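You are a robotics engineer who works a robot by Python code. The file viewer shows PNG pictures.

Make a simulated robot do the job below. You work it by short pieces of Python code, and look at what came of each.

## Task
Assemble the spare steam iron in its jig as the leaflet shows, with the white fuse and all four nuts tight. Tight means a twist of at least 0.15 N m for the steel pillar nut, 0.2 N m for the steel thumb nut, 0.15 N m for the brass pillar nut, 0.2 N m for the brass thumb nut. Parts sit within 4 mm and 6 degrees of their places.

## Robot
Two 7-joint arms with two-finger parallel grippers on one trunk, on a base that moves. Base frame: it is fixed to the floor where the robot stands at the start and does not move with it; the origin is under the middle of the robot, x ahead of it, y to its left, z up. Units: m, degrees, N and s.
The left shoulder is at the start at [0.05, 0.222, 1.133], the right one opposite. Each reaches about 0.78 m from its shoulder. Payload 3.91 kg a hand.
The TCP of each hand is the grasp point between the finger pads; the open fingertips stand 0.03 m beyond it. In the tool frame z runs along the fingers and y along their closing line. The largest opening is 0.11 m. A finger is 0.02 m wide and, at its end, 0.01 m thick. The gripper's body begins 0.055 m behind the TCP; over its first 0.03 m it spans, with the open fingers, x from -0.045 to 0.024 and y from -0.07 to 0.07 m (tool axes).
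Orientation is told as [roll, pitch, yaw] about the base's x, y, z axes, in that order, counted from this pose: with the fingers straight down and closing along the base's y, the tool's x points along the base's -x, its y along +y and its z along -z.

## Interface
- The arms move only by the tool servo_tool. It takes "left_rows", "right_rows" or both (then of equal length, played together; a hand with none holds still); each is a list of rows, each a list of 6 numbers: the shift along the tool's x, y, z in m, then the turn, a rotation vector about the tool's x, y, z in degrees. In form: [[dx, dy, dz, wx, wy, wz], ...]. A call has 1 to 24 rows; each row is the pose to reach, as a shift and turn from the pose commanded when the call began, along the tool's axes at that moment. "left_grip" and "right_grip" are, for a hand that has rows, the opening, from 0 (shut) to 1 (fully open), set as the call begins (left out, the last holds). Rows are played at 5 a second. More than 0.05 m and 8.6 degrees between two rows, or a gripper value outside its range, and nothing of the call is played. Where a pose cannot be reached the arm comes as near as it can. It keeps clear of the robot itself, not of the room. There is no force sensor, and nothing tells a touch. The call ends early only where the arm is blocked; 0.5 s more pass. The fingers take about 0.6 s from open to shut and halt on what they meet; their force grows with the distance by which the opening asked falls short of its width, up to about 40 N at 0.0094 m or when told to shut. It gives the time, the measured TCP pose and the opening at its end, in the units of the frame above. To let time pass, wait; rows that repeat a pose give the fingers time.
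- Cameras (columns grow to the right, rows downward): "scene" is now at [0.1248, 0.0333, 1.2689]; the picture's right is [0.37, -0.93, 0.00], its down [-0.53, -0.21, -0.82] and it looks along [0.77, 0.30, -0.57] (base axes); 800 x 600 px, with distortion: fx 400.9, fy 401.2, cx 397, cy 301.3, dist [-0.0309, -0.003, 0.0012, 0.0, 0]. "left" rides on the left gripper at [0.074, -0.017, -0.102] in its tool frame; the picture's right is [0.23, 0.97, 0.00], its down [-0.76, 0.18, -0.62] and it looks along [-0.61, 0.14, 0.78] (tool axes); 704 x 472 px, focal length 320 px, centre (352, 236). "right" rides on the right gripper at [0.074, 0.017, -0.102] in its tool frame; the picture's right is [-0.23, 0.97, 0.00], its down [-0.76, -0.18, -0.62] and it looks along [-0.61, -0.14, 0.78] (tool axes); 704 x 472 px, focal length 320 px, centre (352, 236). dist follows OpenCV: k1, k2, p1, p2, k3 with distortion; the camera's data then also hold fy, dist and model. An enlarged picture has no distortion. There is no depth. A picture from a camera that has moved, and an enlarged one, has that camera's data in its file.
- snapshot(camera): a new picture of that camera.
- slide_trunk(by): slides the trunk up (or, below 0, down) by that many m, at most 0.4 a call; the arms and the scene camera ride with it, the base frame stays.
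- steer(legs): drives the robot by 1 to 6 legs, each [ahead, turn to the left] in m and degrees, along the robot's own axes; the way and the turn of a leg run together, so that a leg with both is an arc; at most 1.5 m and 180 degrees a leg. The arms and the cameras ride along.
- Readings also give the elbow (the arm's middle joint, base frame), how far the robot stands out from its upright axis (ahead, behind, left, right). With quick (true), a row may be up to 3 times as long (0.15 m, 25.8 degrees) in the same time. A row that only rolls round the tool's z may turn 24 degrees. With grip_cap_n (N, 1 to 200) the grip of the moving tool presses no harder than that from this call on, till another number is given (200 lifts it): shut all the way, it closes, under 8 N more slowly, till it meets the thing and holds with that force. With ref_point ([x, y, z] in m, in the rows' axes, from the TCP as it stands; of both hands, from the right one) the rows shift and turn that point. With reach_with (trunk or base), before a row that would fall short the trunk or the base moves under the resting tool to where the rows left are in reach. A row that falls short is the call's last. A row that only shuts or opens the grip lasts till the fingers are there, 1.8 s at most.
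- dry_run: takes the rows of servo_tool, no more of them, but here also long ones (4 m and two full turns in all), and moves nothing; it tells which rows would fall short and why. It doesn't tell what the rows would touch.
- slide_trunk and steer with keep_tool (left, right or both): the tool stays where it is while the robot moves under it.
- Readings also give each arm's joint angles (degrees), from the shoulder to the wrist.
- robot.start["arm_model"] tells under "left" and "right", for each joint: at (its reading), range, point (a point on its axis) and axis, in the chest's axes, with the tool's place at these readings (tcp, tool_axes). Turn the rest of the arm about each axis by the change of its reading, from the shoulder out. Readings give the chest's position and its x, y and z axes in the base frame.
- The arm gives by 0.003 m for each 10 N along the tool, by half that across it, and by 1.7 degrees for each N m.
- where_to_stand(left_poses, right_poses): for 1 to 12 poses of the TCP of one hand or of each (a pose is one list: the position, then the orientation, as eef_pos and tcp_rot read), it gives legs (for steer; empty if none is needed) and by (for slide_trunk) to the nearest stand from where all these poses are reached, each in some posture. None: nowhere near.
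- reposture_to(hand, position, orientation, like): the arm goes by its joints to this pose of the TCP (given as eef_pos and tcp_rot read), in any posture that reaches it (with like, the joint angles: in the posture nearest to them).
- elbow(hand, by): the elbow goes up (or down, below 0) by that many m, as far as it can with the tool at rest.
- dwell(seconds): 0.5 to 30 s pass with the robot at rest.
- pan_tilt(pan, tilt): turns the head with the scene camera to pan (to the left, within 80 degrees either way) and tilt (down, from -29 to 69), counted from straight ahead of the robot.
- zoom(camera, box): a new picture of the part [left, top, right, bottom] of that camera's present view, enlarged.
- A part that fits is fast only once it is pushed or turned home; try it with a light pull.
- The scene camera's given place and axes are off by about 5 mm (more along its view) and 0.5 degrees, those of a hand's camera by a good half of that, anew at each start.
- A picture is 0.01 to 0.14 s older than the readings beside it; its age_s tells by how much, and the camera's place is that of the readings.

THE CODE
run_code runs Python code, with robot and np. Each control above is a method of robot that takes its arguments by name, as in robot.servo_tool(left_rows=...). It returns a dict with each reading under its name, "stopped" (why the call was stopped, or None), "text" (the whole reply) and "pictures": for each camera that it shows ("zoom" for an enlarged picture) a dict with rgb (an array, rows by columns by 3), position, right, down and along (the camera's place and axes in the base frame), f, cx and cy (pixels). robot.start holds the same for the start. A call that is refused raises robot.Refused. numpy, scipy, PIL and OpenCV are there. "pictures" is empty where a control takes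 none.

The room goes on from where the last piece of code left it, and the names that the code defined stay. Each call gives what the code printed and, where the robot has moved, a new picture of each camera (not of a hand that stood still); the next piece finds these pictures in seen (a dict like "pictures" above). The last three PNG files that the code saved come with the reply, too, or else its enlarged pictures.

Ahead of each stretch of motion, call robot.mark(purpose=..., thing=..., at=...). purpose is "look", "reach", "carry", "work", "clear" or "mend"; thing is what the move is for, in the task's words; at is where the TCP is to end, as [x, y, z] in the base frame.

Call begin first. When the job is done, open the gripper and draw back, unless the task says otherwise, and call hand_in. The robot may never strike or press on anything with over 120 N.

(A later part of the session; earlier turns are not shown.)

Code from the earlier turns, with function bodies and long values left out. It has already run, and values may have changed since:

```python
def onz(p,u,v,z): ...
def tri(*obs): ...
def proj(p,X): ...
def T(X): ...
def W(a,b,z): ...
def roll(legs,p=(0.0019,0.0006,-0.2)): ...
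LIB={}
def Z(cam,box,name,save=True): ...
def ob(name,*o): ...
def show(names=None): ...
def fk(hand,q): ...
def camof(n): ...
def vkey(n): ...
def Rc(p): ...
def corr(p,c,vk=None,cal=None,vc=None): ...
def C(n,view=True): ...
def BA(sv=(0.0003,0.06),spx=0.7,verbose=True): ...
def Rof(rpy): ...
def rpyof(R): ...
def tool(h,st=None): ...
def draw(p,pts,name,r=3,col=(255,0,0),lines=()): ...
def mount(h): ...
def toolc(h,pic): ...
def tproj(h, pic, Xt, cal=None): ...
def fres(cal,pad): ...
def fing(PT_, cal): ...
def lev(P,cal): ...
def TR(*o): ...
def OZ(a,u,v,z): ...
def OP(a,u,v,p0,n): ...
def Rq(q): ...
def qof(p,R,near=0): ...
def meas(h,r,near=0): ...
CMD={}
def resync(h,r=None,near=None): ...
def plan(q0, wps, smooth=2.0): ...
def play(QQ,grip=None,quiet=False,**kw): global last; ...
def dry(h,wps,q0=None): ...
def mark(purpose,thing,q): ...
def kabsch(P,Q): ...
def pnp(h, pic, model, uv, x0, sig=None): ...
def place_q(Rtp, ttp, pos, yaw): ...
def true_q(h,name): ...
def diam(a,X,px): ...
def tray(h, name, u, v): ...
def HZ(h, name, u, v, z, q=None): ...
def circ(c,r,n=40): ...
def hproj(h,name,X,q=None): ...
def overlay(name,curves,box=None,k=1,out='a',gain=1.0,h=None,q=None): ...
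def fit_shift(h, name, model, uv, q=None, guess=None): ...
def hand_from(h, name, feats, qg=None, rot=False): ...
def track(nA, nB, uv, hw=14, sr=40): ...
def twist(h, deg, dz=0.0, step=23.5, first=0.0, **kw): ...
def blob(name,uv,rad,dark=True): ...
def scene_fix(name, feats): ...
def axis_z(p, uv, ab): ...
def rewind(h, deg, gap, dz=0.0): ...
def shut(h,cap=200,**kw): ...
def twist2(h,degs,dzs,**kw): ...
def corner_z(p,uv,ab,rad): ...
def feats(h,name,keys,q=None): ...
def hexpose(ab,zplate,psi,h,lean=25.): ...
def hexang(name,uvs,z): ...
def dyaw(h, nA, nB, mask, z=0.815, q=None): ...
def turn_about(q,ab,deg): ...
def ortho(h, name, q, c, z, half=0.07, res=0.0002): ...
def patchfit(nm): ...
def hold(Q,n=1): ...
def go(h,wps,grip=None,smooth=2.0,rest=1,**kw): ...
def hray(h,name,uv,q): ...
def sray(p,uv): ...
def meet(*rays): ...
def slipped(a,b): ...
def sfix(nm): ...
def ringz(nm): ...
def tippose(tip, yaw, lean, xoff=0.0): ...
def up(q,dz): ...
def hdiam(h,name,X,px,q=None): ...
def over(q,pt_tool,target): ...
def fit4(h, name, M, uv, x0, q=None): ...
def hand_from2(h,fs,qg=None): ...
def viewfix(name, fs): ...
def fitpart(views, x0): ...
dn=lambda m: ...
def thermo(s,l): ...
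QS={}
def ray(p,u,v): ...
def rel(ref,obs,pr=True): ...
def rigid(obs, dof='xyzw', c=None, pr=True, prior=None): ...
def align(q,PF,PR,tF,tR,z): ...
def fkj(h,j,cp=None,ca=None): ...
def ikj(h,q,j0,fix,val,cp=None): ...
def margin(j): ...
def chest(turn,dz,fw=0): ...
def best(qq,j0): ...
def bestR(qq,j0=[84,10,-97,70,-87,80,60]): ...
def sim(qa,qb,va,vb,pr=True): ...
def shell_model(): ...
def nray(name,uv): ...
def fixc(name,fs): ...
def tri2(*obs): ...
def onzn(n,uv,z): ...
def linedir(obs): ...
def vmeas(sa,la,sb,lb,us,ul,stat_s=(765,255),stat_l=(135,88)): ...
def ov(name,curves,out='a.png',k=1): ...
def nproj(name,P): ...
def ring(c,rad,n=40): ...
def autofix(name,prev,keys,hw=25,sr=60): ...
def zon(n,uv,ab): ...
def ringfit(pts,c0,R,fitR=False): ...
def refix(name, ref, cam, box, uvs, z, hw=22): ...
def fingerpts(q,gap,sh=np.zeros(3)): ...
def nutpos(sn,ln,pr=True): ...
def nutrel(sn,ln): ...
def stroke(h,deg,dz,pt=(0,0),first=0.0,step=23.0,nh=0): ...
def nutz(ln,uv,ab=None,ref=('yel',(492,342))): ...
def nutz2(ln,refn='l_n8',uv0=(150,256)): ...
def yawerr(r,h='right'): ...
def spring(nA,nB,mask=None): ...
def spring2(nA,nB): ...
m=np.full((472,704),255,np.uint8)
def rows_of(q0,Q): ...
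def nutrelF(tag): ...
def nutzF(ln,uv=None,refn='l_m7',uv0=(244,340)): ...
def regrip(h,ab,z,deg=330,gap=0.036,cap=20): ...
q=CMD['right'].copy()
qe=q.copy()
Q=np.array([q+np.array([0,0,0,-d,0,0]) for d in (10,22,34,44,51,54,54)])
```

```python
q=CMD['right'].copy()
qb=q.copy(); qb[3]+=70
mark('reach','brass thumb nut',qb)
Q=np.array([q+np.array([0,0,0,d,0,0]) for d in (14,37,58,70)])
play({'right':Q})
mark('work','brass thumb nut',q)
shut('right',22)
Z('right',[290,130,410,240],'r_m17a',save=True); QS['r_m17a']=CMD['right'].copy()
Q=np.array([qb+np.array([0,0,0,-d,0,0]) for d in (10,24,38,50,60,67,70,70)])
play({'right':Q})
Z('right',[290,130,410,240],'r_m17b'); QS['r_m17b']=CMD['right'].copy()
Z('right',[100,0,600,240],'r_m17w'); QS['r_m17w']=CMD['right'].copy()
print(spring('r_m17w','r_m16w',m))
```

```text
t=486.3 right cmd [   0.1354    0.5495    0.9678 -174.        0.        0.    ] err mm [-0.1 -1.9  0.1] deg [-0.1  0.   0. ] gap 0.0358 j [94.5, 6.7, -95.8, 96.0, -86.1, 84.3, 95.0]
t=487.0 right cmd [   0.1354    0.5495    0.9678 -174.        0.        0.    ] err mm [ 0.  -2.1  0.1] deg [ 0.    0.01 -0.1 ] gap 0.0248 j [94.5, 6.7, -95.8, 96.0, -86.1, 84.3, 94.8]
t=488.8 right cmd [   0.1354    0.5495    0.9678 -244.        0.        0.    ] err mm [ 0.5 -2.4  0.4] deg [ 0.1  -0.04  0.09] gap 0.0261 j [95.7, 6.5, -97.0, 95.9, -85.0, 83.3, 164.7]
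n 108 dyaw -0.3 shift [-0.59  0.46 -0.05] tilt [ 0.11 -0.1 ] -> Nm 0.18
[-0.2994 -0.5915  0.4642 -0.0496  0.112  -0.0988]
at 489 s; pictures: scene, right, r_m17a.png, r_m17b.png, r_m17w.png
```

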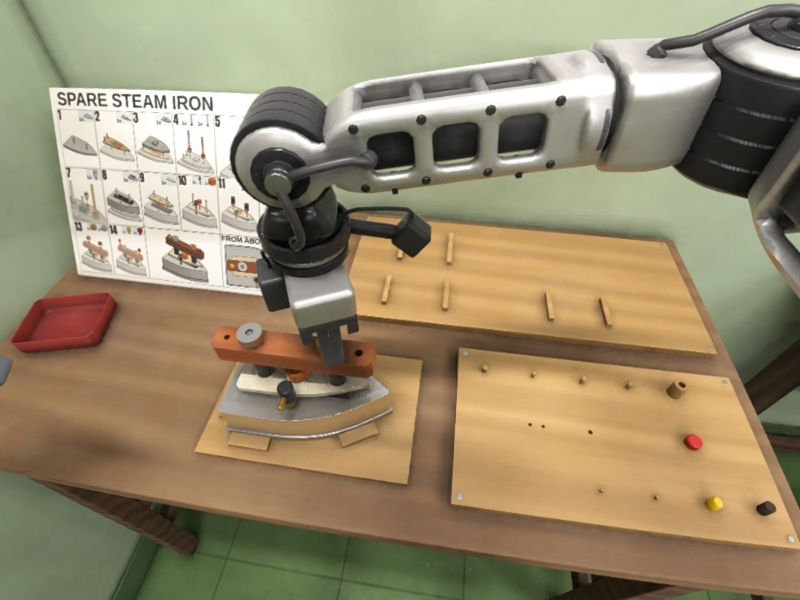

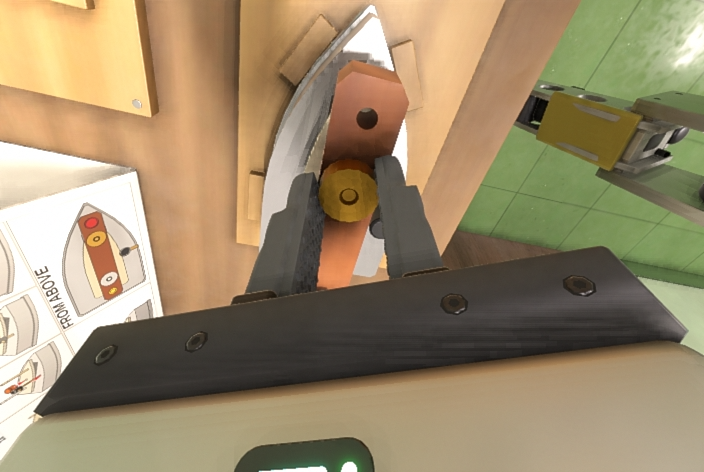

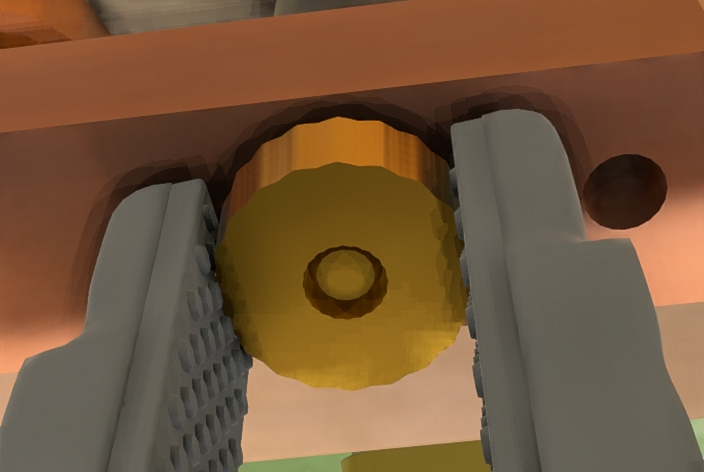

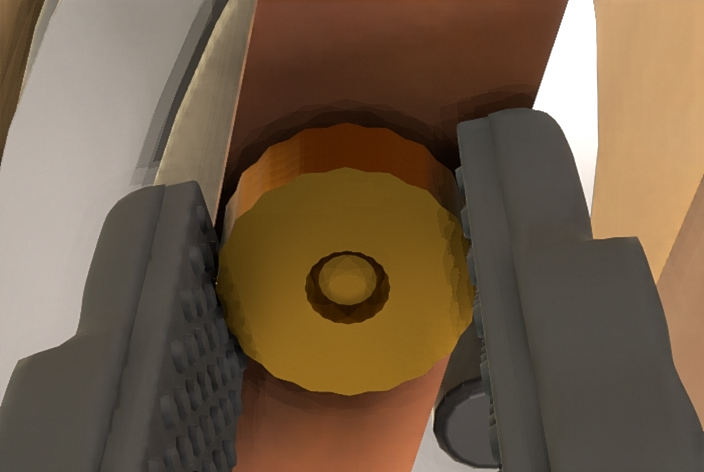

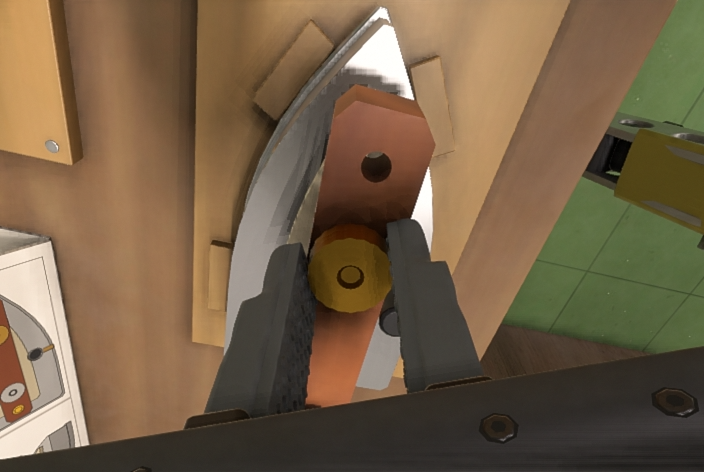

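```python
mark('clear','brass thumb nut',CMD['right'])
r=play({'right':np.array([CMD['right']]*2)},grip={'right':0.036},grip_cap_n=200)
Z('right',[100,0,600,240],'r_m18w'); QS['r_m18w']=CMD['right'].copy()
Z('right',[290,130,410,240],'r_m18b'); QS['r_m18b']=CMD['right'].copy()
print(spring('r_m17w','r_m18w',m))
Z('scene',[309,324,349,364],'s_m18b')
```

```text
t=489.5 right cmd [   0.1354    0.5495    0.9678 -244.        0.        0.    ] err mm [ 0.5 -2.4  0.4] deg [ 0.1  -0.04  0.09] gap 0.0359 j [95.7, 6.5, -97.0, 95.9, -85.0, 83.3, 164.8]
n 108 dyaw -0.28 shift [0.01 0.01 0.21] tilt [-0.    0.02] -> Nm 0.16
[-0.2798  0.014   0.0114  0.2126 -0.0002  0.0166]
at 490 s; pictures: scene, right, r_m18w.png, r_m18b.png, s_m18b.png
```

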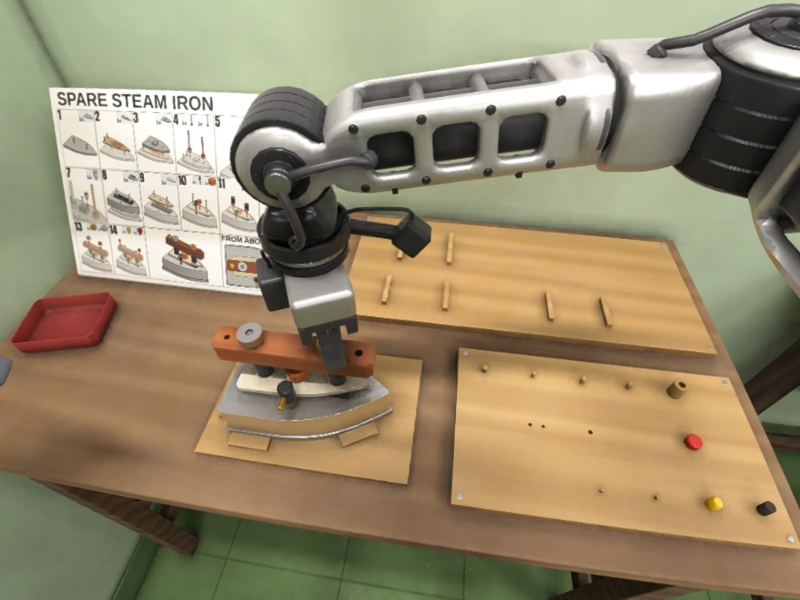

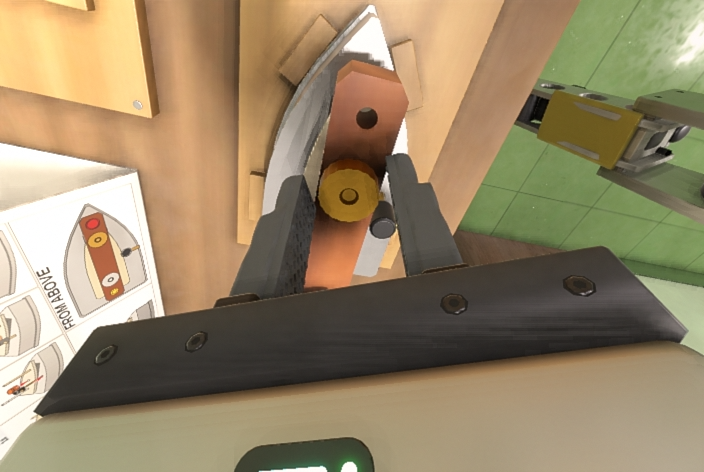

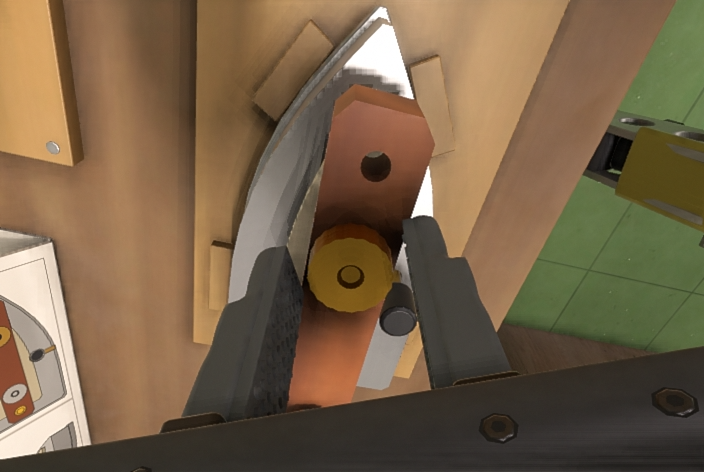

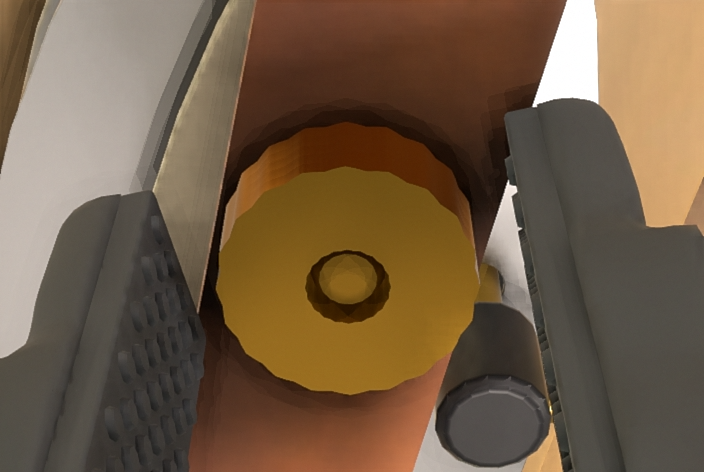

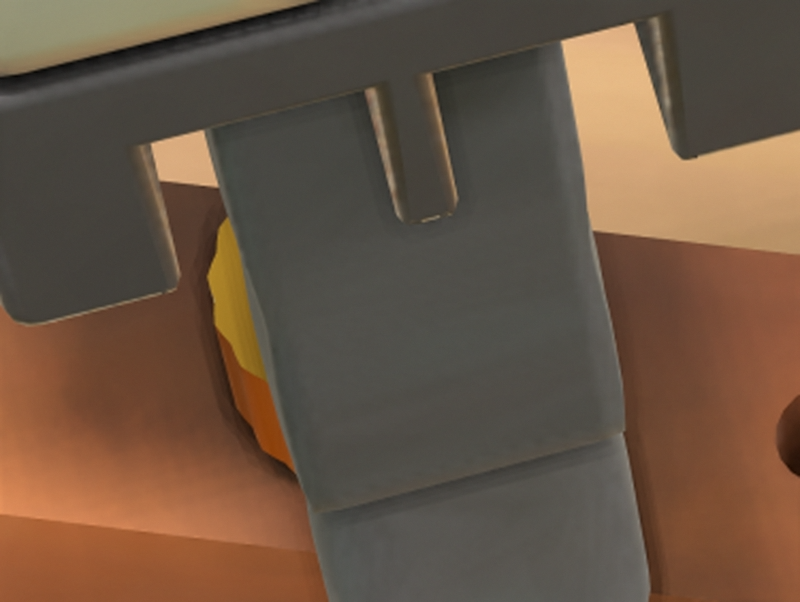

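```python
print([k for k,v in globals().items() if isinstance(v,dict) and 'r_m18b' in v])
import cv2
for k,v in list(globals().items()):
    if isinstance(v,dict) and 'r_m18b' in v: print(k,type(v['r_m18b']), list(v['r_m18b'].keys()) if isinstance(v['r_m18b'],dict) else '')
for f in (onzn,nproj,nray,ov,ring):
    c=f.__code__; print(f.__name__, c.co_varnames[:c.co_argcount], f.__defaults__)
print(onzn('r_m18b',(348,286),0.9495), onzn('r_m16b',(345,282),0.9495))
```

```text
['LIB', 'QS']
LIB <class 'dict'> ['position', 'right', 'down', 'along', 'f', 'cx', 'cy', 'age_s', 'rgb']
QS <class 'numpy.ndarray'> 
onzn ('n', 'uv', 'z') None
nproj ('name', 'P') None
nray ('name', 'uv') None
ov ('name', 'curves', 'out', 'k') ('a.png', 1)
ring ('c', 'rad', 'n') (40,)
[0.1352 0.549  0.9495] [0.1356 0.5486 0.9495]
at 490 s; pictures: none, as the robot has not moved
```

```python
from scipy.ndimage import map_coordinates
from PIL import Image
def polar(name,c,z=0.9495,rs=np.arange(0.0115,0.0150,0.00003),nt=720):
    im=LIB[name]['rgb'].astype(float)
    th=np.arange(nt)*2*np.pi/nt
    out=np.zeros((len(rs),nt,3))
    # homography from 4 points
    pts=np.array([[c[0]+dx,c[1]+dy,z] for dx,dy in ((-.015,-.015),(.015,-.015),(.015,.015),(-.015,.015))])
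    uv=np.array([np.ravel(nproj(name,p)) for p in pts])
    H=cv2.getPerspectiveTransform(((pts[:,:2]-c[:2])*1000).astype(np.float32),uv[:,:2].astype(np.float32))
    R,TH=np.meshgrid(rs*1000,th,indexing='ij')
    X=np.stack([R*np.cos(TH),R*np.sin(TH),np.ones_like(R)],-1)@H.T
    u=X[...,0]/X[...,2]; v=X[...,1]/X[...,2]
    for k in range(3): out[...,k]=map_coordinates(im[...,k],[v,u],order=1,mode='nearest')
    return out
cent={'r_m13z':(346,286),'r_m15a':(346,286),'r_m15b':(345,282),'r_m16b':(345,282),'r_m17a':(345,282),'r_m17b':(347,287),'r_m18b':(348,286)}
rows=[]
for n,uv in cent.items():
    c=onzn(n,uv,0.9495)
    p=polar(n,np.array(c))
    rows.append(p[::2]); rows.append(np.full((3,720,3),255))
img=np.vstack(rows).clip(0,255).astype(np.uint8)
img=cv2.resize(img,(1440,img.shape[0]*2),interpolation=cv2.INTER_CUBIC)
Image.fromarray(img).save('pol.png')
```

```text
at 490 s; pictures: pol.png
```

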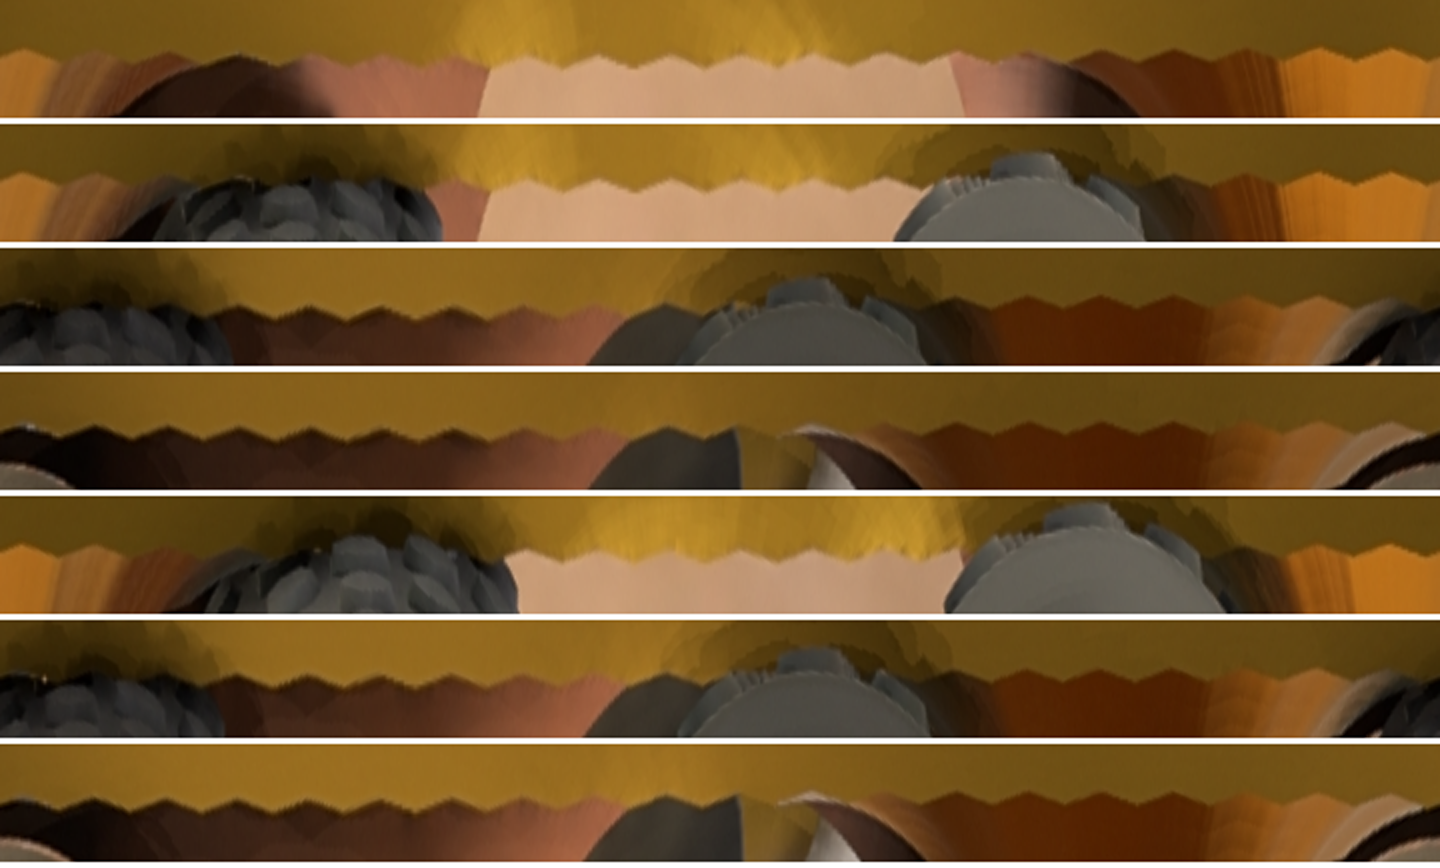

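```python
q=CMD['right'].copy()
qb=q.copy(); qb[3]=-219
qe=qb.copy(); qe[3]=-228
mark('reach','brass thumb nut',qb)
Q=np.array([q+np.array([0,0,0,d,0,0]) for d in (13,25)])
play({'right':Q})
mark('work','brass thumb nut',qe)
shut('right',24)
Z('right',[100,0,600,240],'r_m19v',save=False); QS['r_m19v']=CMD['right'].copy()
Q=np.array([qb+np.array([0,0,0,-d,0,0]) for d in (4,9,9)])
play({'right':Q})
Z('right',[100,0,600,240],'r_m19w'); QS['r_m19w']=CMD['right'].copy()
Z('right',[290,130,410,240],'r_m19b',save=False); QS['r_m19b']=CMD['right'].copy()
mark('clear','brass thumb nut',qe)
r=play({'right':np.array([CMD['right']]*2)},grip={'right':0.036},grip_cap_n=200)
Z('right',[100,0,600,240],'r_m20w',save=False); QS['r_m20w']=CMD['right'].copy()
Z('right',[290,130,410,240],'r_m20b'); QS['r_m20b']=CMD['right'].copy()
print(spring('r_m19w','r_m20w',m))
rows=[]
for n,uv in {'r_m18b':(348,286),'r_m19b':(347,285),'r_m20b':(347,285)}.items():
    c=onzn(n,uv,0.9495)
    p=polar(n,np.array(c))
    rows.append(p[::2]); rows.append(np.full((3,720,3),255))
img=np.vstack(rows).clip(0,255).astype(np.uint8)
img=cv2.resize(img,(1440,img.shape[0]*2),interpolation=cv2.INTER_CUBIC)
Image.fromarray(img).save('pol.png')
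```

```text
t=490.4 right cmd [   0.1354    0.5495    0.9678 -219.        0.        0.    ] err mm [ 0.3 -1.5  0.3] deg [ 0.1  -0.02  0.14] gap 0.0359 j [95.1, 6.5, -96.3, 95.8, -85.6, 83.9, 139.7]
t=491.1 right cmd [   0.1354    0.5495    0.9678 -219.        0.        0.    ] err mm [ 0.1 -1.8  0.3] deg [-0.    0.05  0.22] gap 0.0246 j [95.1, 6.5, -96.3, 95.8, -85.5, 83.9, 139.8]
t=492.0 right cmd [   0.1354    0.5495    0.9678 -228.        0.        0.    ] err mm [ 0.  -1.7  0.3] deg [0.4  0.01 0.14] gap 0.0253 j [95.6, 6.4, -96.9, 96.0, -85.1, 83.3, 148.4]
t=492.8 right cmd [   0.1354    0.5495    0.9678 -228.        0.        0.    ] err mm [ 0.  -1.7  0.3] deg [-0.1  -0.13  0.15] gap 0.0365 j [95.6, 6.4, -96.9, 95.9, -85.1, 83.3, 148.9]
n 100 dyaw -0.53 shift [0.1  0.07 0.07] tilt [0.   0.01] -> Nm 0.31
[-0.5321  0.1023  0.0722  0.0714  0.0028  0.0081]
at 493 s; pictures: scene, right, r_m19w.png, r_m20b.png, pol.png
```

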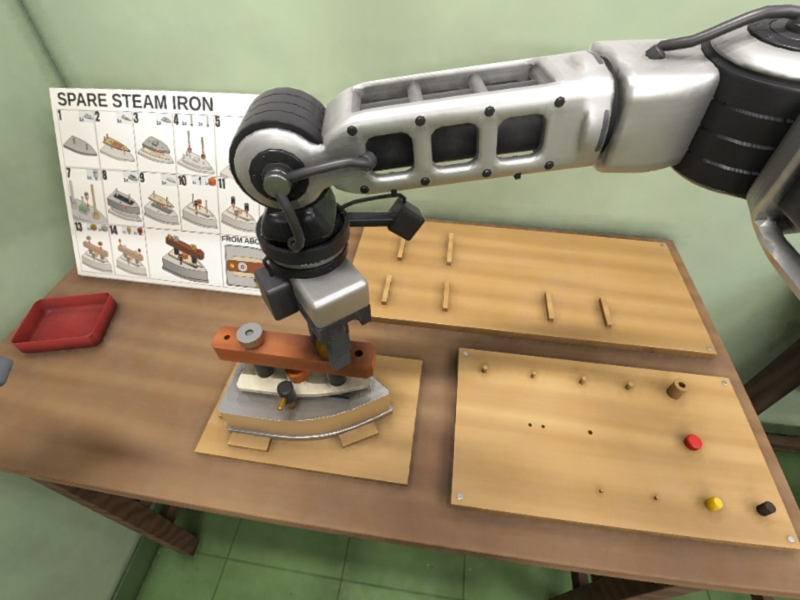

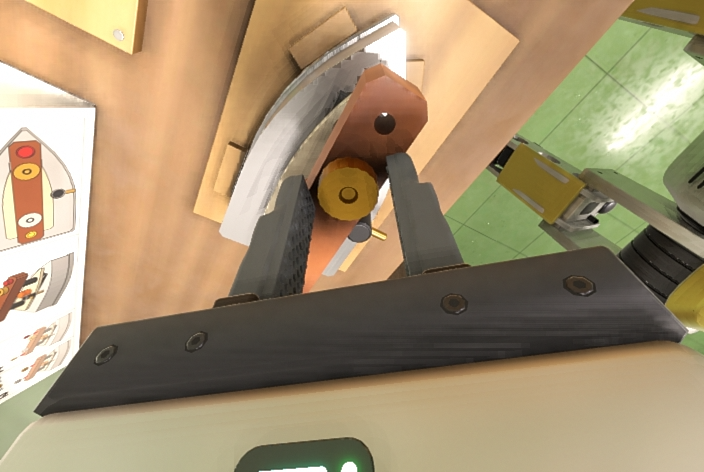

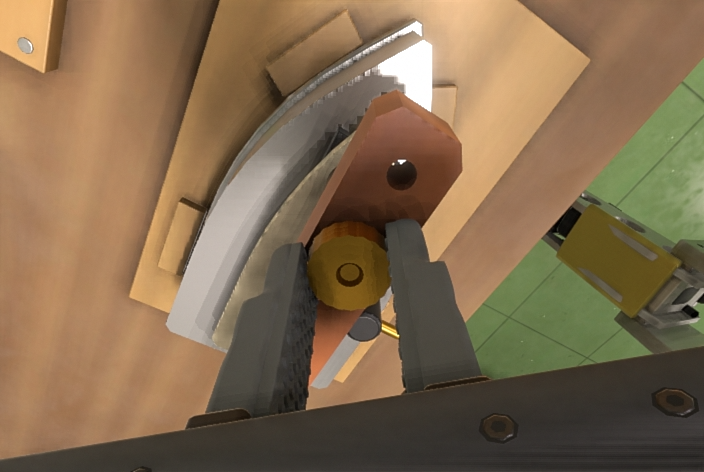

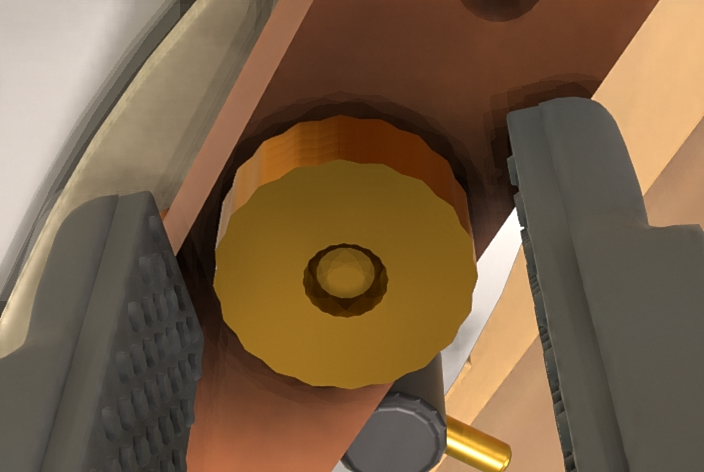

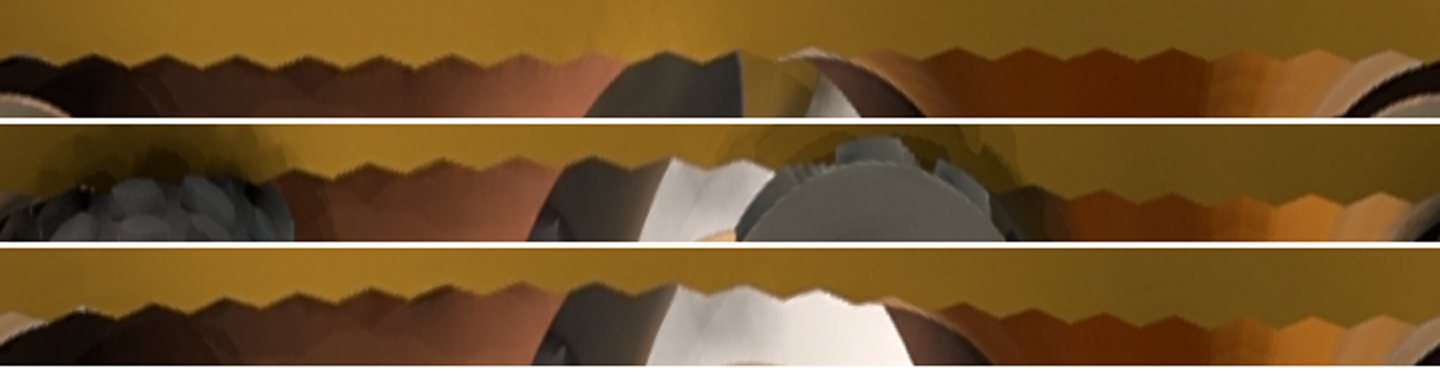

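```python
ks=[k for k in LIB if k in QS and k[0]=='r']
for k in ks[-45:]:
    L=LIB[k]; print(k,np.round(QS[k],4),round(L['f']),L.get('age_s'))
```

```text
r_n4 [ 0.1344  0.6361  0.9844 80.      0.      0.    ] 1371 0.097
r_n8 [   0.1334    0.6383    0.971  -242.        0.        0.    ] 1371 0.112
r_n9 [ 0.1342  0.6367  0.974  80.      0.      0.    ] 1371 0.124
r_n10 [   0.1342    0.6367    0.9717 -242.        0.        0.    ] 1371 0.115
r_n11 [ 0.1342  0.6367  0.9729 80.      0.      0.    ] 1371 0.109
r_n12 [   0.1342    0.6367    0.9706 -242.        0.        0.    ] 1371 0.116
r_n13 [ 0.1342  0.6367  0.9718 80.      0.      0.    ] 1371 0.127
r_n14w [   0.1342    0.6367    0.9699 -242.        0.        0.    ] 450 0.102
r_n14 [   0.1342    0.6367    0.9699 -242.        0.        0.    ] 1371 0.102
r_n15 [ 0.1342  0.6367  0.9707 80.      0.      0.    ] 1371 0.112
r_n16 [  0.1342   0.6367   0.9698 -35.       0.       0.    ] 1371 0.099
r_n17w [   0.1342    0.6367    0.9696 -104.        0.        0.    ] 450 0.118
r_n17 [   0.1342    0.6367    0.9696 -104.        0.        0.    ] 1371 0.118
r_n18w [   0.1342    0.6367    0.9694 -173.        0.        0.    ] 450 0.104
r_n18 [   0.1342    0.6367    0.9694 -173.        0.        0.    ] 1371 0.104
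r_n19w [   0.1342    0.6367    0.9692 -245.        0.        0.    ] 450 0.124
r_n19 [   0.1342    0.6367    0.9692 -245.        0.        0.    ] 1371 0.124
r_n20w [   0.1342    0.6367    0.9692 -245.        0.        0.    ] 450 0.126
r_m1 [ 0.109   0.1728  0.8648 20.      0.      0.    ] 603 0.103
r_m2 [ 0.1102  0.1733  0.8452 20.      0.      0.    ] 1371 0.108
r_m4 [ 0.1346  0.5499  0.9854 86.      0.      0.    ] 1005 0.117
r_m6 [ 0.1359  0.5494  0.9711 86.      0.      0.    ] 1371 0.123
r_m7 [   0.1353    0.5494    0.9701 -244.        0.        0.    ] 1371 0.097
r_m9 [   0.1354    0.5488    0.969  -244.        0.        0.    ] 1371 0.102
r_m11 [ 0.1354  0.5495  0.9688 86.      0.      0.    ] 1371 0.099
r_m12w [   0.1354    0.5495    0.9678 -190.        0.        0.    ] 450 0.123
r_m12 [   0.1354    0.5495    0.9678 -190.        0.        0.    ] 1371 0.123
r_m13w [   0.1354    0.5495    0.9678 -190.        0.        0.    ] 450 0.108
r_m13z [   0.1354    0.5495    0.9678 -190.        0.        0.    ] 1371 0.108
r_m14a [   0.1354    0.5495    0.9678 -190.        0.        0.    ] 1675 0.108
r_m15a [   0.1354    0.5495    0.9678 -190.        0.        0.    ] 1371 0.11
r_m15b [   0.1354    0.5495    0.9678 -244.        0.        0.    ] 1371 0.098
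r_m15w [   0.1354    0.5495    0.9678 -244.        0.        0.    ] 450 0.098
r_m16w [   0.1354    0.5495    0.9678 -244.        0.        0.    ] 450 0.116
r_m16b [   0.1354    0.5495    0.9678 -244.        0.        0.    ] 1371 0.116
r_m17a [   0.1354    0.5495    0.9678 -174.        0.        0.    ] 1371 0.121
r_m17b [   0.1354    0.5495    0.9678 -244.        0.        0.    ] 1371 0.108
r_m17w [   0.1354    0.5495    0.9678 -244.        0.        0.    ] 450 0.108
r_m18w [   0.1354    0.5495    0.9678 -244.        0.        0.    ] 450 0.127
r_m18b [   0.1354    0.5495    0.9678 -244.        0.        0.    ] 1371 0.127
r_m19v [   0.1354    0.5495    0.9678 -219.        0.        0.    ] 450 0.097
r_m19w [   0.1354    0.5495    0.9678 -228.        0.        0.    ] 450 0.099
r_m19b [   0.1354    0.5495    0.9678 -228.        0.        0.    ] 1371 0.099
r_m20w [   0.1354    0.5495    0.9678 -228.        0.        0.    ] 450 0.101
r_m20b [   0.1354    0.5495    0.9678 -228.        0.        0.    ] 1371 0.101
at 493 s; pictures: none, as the robot has not moved
```

```python
names=['r_n15','r_n16','r_n17','r_n18','r_n19']
Image.fromarray(np.vstack([np.hstack([LIB['r_n15']['rgb'],LIB['r_n16']['rgb']]),np.hstack([LIB['r_n17']['rgb'],LIB['r_n18']['rgb']]),np.hstack([LIB['r_n19']['rgb'],LIB['r_n19w']['rgb']])])).save('a.png')
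print(spring('r_n19w','r_n20w',m))
```

```text
n 143 dyaw -1.15 shift [-0.39 -0.14 -0.62] tilt [0.   0.03] -> Nm 0.68
[-1.1494 -0.3881 -0.1381 -0.6176  0.0002  0.0313]
at 493 s; pictures: a.png
```

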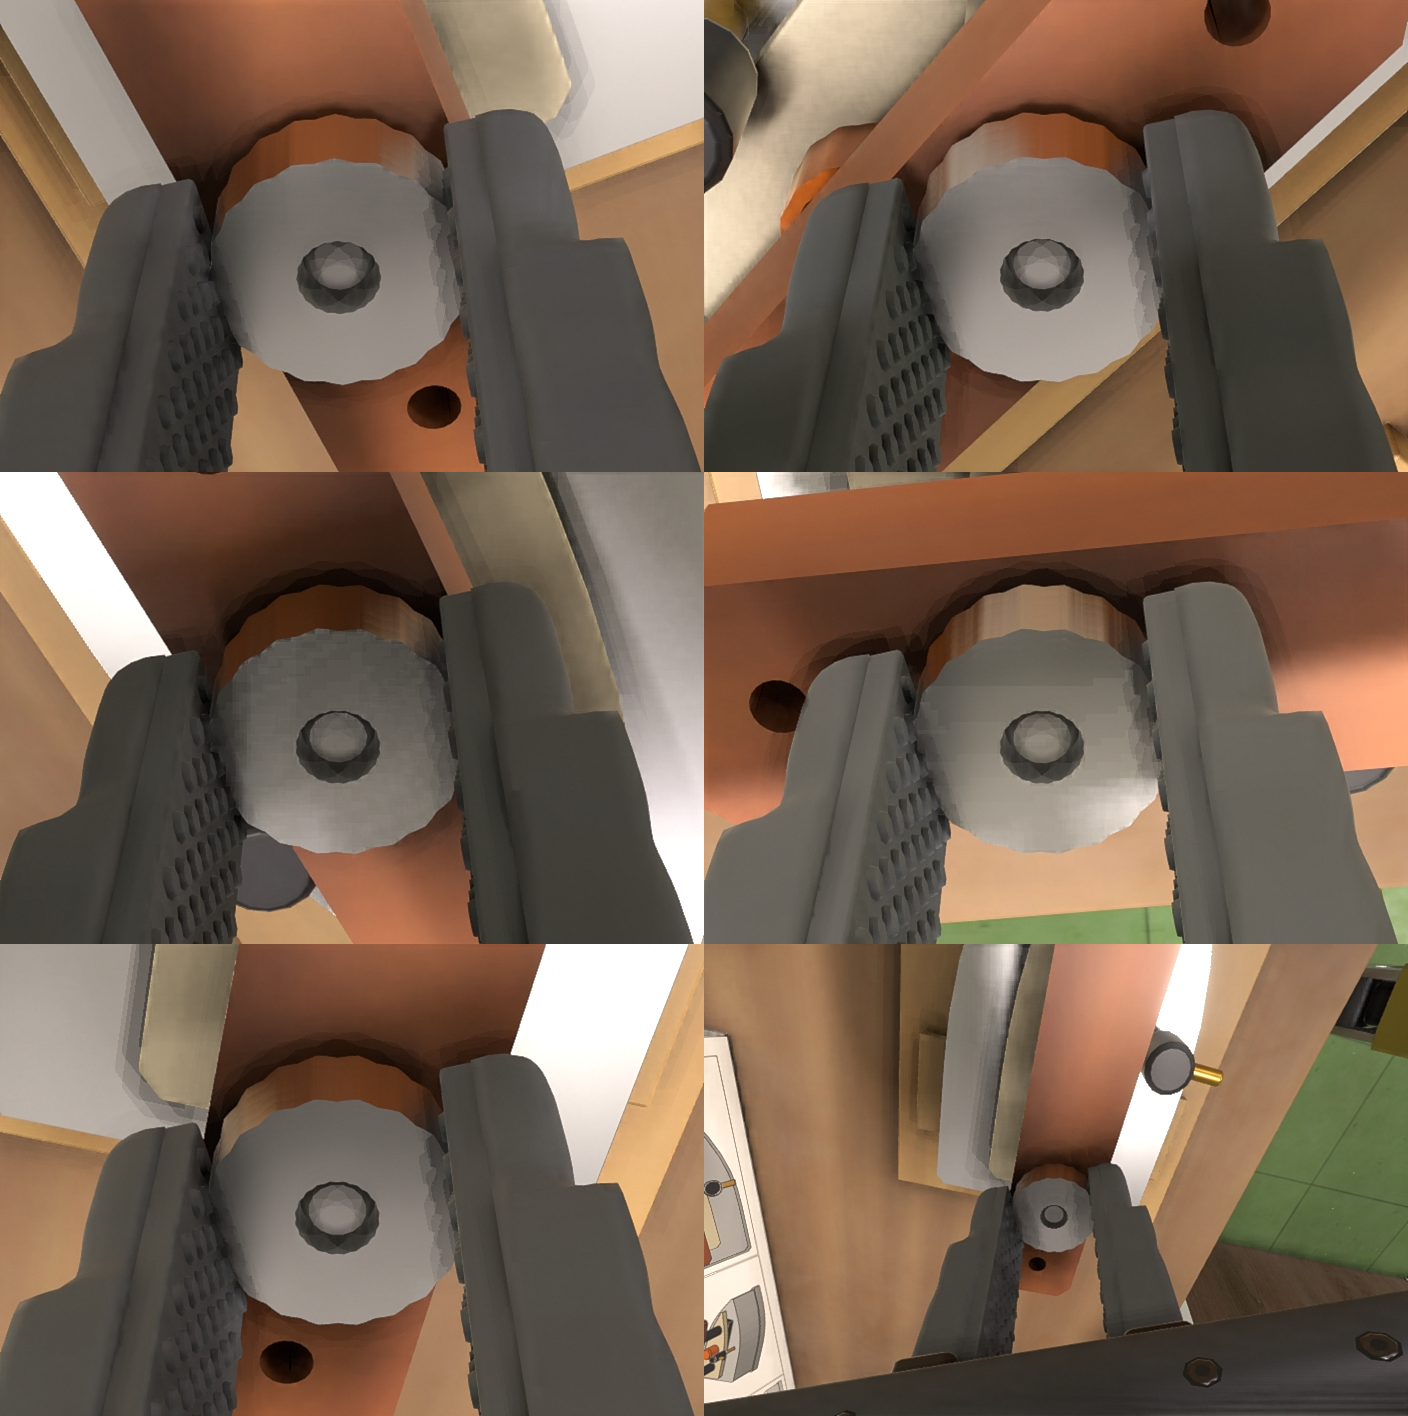

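```python
def edge_phase(name,uv,z,sectors=None):
    c=np.array(onzn(name,uv,z))
    rs=np.arange(0.0115,0.0150,0.00003)
    p=polar(name,c,z)
    return p
cent={'r_n15':(339,277),'r_n16':(338,275),'r_n17':(338,275),'r_n18':(338,275),'r_n19':(338,274),'r_m14a':(328,268)}
rows=[]
for n,uv in cent.items():
    z=0.9495
    p=edge_phase(n,uv,z)
    rows.append(p[::2]); rows.append(np.full((3,720,3),255))
img=np.vstack(rows).clip(0,255).astype(np.uint8)
img=cv2.resize(img,(1440,img.shape[0]*2),interpolation=cv2.INTER_CUBIC)
for x in range(0,1440,72): img[:,x]=(255,0,0)
Image.fromarray(img).save('pol.png')
```

```text
at 493 s; pictures: pol.png
```

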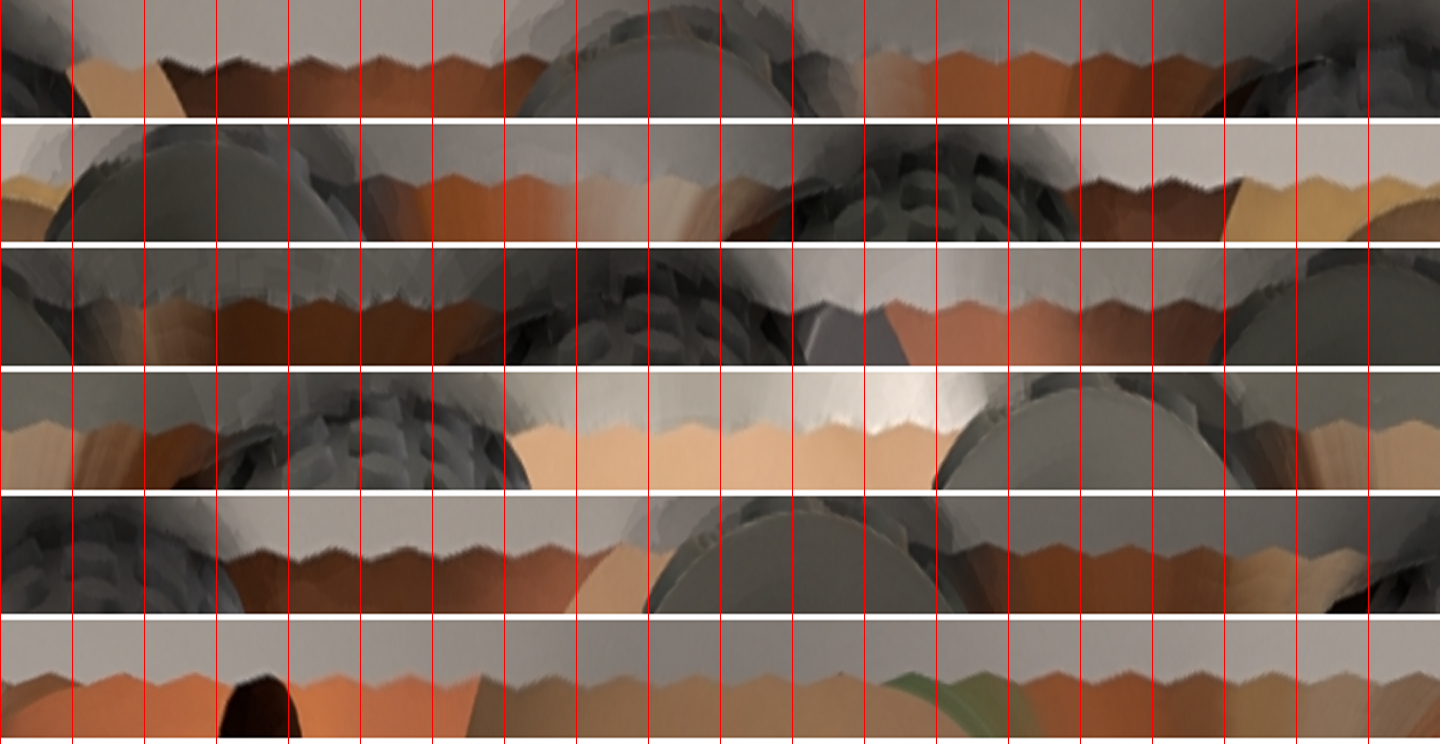

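```python
from scipy.spatial.transform import Rotation as RR
def camR(n):
    L=LIB[n]; return np.array([L['right'],L['down'],L['along']]).T
for a,b in (('r_n19w','r_n20w'),('r_m12w','r_m13w'),('r_m15w','r_m16w'),('r_m17w','r_m18w'),('r_m19w','r_m20w')):
    print(a,b,np.round(RR.from_matrix(camR(b)@camR(a).T).as_rotvec(degrees=True),2),np.round((np.array(LIB[b]['position'])-LIB[a]['position'])*1000,2))
```

```text
r_n19w r_n20w [-0.04 -0.   -0.15] [ 0.2 -0.8  0.3]
r_m12w r_m13w [-0.01 -0.   -0.02] [ 0.  -0.1  0. ]
r_m15w r_m16w [ 0.01  0.   -0.01] [0. 0. 0.]
r_m17w r_m18w [ 0.01 -0.01 -0.01] [0.  0.1 0. ]
r_m19w r_m20w [-0.06 -0.04 -0.53] [-0.4  0.2  0. ]
at 493 s; pictures: none, as the robot has not moved
```

```python
LIB['r_tmp']=dict(LIB['r_m19w']); LIB['r_tmp']['rgb']=LIB['r_m20w']['rgb']; QS['r_tmp']=QS['r_m20w']
print(spring('r_m19w','r_tmp',m))
LIB['r_tmp']=dict(LIB['r_n19w']); LIB['r_tmp']['rgb']=LIB['r_n20w']['rgb']; QS['r_tmp']=QS['r_n20w']
print(spring('r_n19w','r_tmp',m))
```

```text
n 100 dyaw -0.53 shift [0.1  0.07 0.07] tilt [0.   0.01] -> Nm 0.31
[-0.5321  0.1023  0.0722  0.0714  0.0028  0.0081]
n 143 dyaw -1.15 shift [-0.39 -0.14 -0.62] tilt [0.   0.03] -> Nm 0.68
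[-1.1494 -0.3881 -0.1381 -0.6176  0.0002  0.0313]
at 493 s; pictures: none, as the robot has not moved
```

```python
q=CMD['right'].copy()
qb=q.copy(); qb[3]=-174
qe=qb.copy(); qe[3]=-224
mark('reach','brass thumb nut',qb)
Q=np.array([q+np.array([0,0,0,d,0,0]) for d in (16,39,54)])
play({'right':Q})
mark('work','brass thumb nut',qe)
shut('right',200)
Z('right',[290,130,410,240],'r_m21a',save=False); QS['r_m21a']=CMD['right'].copy()
Q=np.array([qb+np.array([0,0,0,-d,0,0]) for d in (8,18,28,37,45,50,50,50)])
play({'right':Q})
Z('right',[100,0,600,240],'r_m21w'); QS['r_m21w']=CMD['right'].copy()
Z('right',[290,130,410,240],'r_m21b',save=False); QS['r_m21b']=CMD['right'].copy()
Image.fromarray(np.hstack([LIB['r_m21a']['rgb'],LIB['r_m21b']['rgb']])).save('a.png')
```

```text
t=493.9 right cmd [   0.1354    0.5495    0.9678 -174.        0.        0.    ] err mm [ 2.1 -1.   0.1] deg [-0.2  -0.1  -0.01] gap 0.0365 j [94.3, 6.6, -95.6, 95.7, -86.3, 84.5, 94.9]
t=494.4 right cmd [   0.1354    0.5495    0.9678 -174.        0.        0.    ] err mm [ 0.3 -2.3 -0.2] deg [ 0.1  -0.12  0.19] gap 0.0242 j [94.3, 6.6, -95.6, 95.9, -86.3, 84.6, 94.9]
t=496.1 right cmd [   0.1354    0.5495    0.9678 -224.        0.        0.    ] err mm [ 1.9 -2.   1. ] deg [0.8 0.  0. ] gap 0.025 j [95.0, 6.8, -96.3, 95.9, -85.6, 83.8, 143.8]
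at 496 s; pictures: scene, right, r_m21w.png, a.png
```

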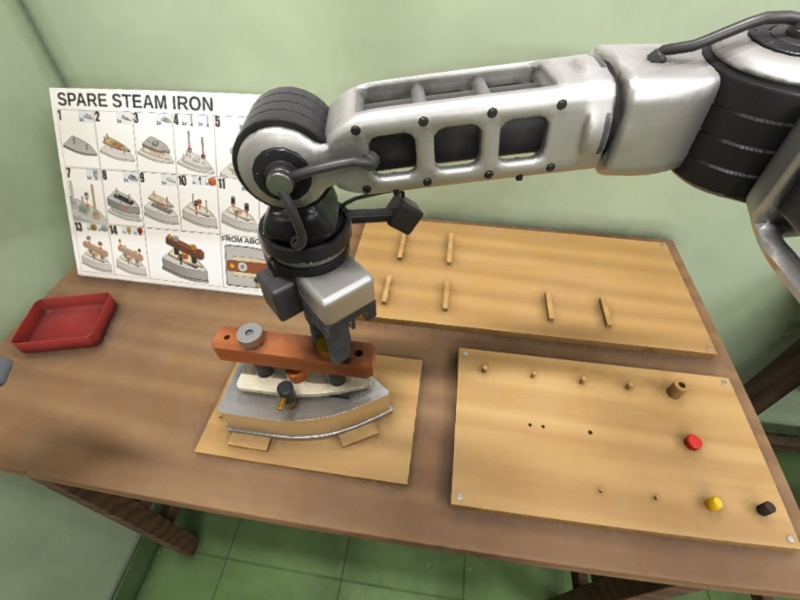

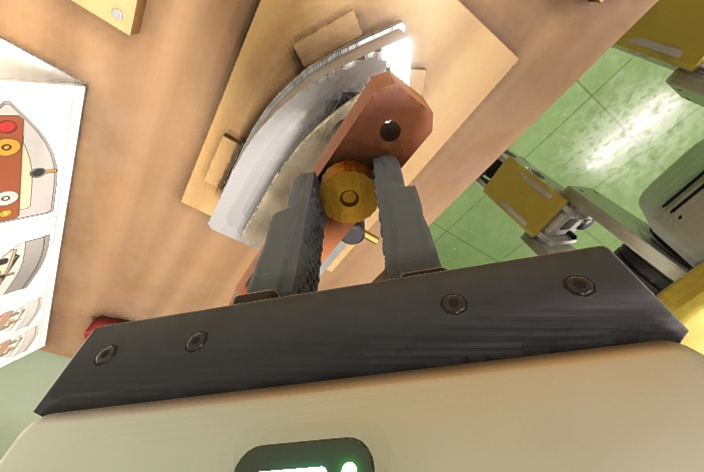

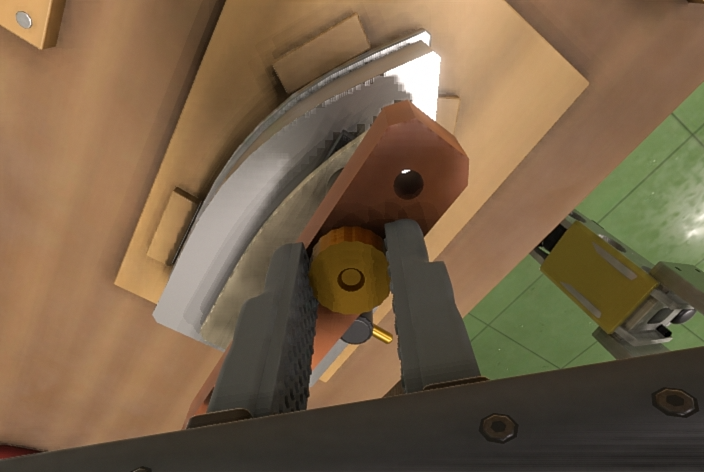

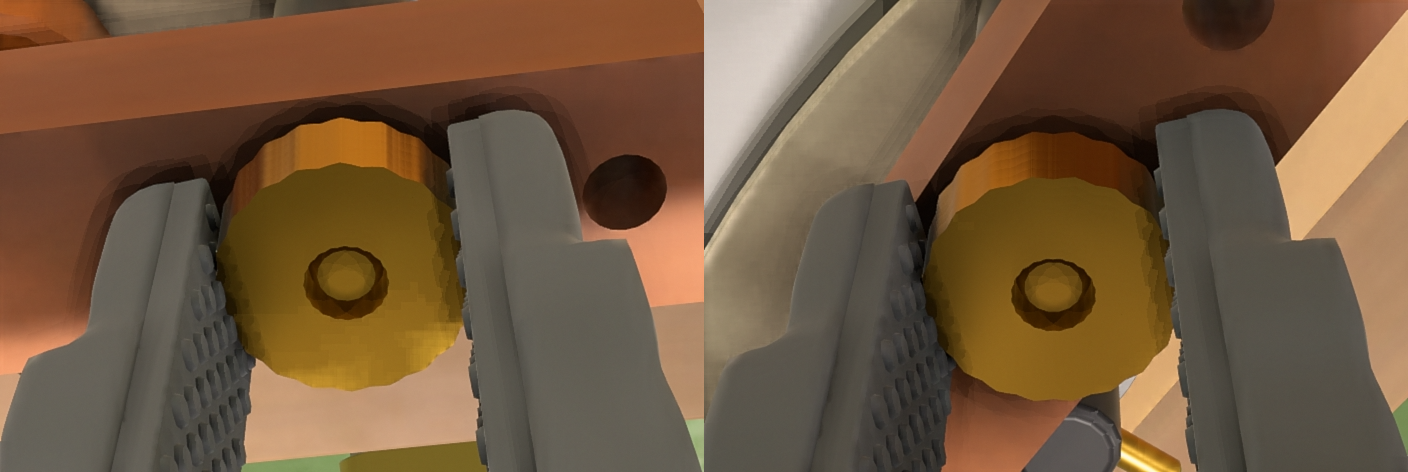

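```python
mark('clear','brass thumb nut',CMD['right'])
r=play({'right':np.array([CMD['right']]*2)},grip={'right':0.036},grip_cap_n=200)
Z('right',[100,0,600,240],'r_m22w',save=False); QS['r_m22w']=CMD['right'].copy()
Z('right',[290,130,410,240],'r_m22b'); QS['r_m22b']=CMD['right'].copy()
print(spring('r_m21w','r_m22w',m))
print(np.round(RR.from_matrix(camR('r_m22w')@camR('r_m21w').T).as_rotvec(degrees=True),2))
def fitpolar(n,uv,z=0.9495):
    c=np.array(onzn(n,uv,z)); return polar(n,c,z)
rows=[]
for n,uv in {'r_m18b':(348,286),'r_m20b':(345,280),'r_m21a':(346,283),'r_m21b':(349,295),'r_m22b':(349,295)}.items():
    p=fitpolar(n,uv)
    rows.append(p[::2]); rows.append(np.full((3,720,3),255))
img=np.vstack(rows).clip(0,255).astype(np.uint8)
img=cv2.resize(img,(1440,img.shape[0]*2),interpolation=cv2.INTER_CUBIC)
for x in range(0,1440,72): img[:,x]=(255,0,0)
Image.fromarray(img).save('pol.png')
```

```text
t=496.8 right cmd [   0.1354    0.5495    0.9678 -224.        0.        0.    ] err mm [ 2.1 -2.2  1. ] deg [-0.3   0.07 -0.07] gap 0.0361 j [95.0, 6.8, -96.4, 95.9, -85.5, 83.8, 144.9]
n 101 dyaw -0.96 shift [ 0.2  -0.19  0.12] tilt [-0.01  0.05] -> Nm 0.56
[-0.958   0.2001 -0.185   0.12   -0.0063  0.0476]
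[ 0.04 -0.04 -0.96]
at 497 s; pictures: scene, right, r_m22b.png, pol.png
```

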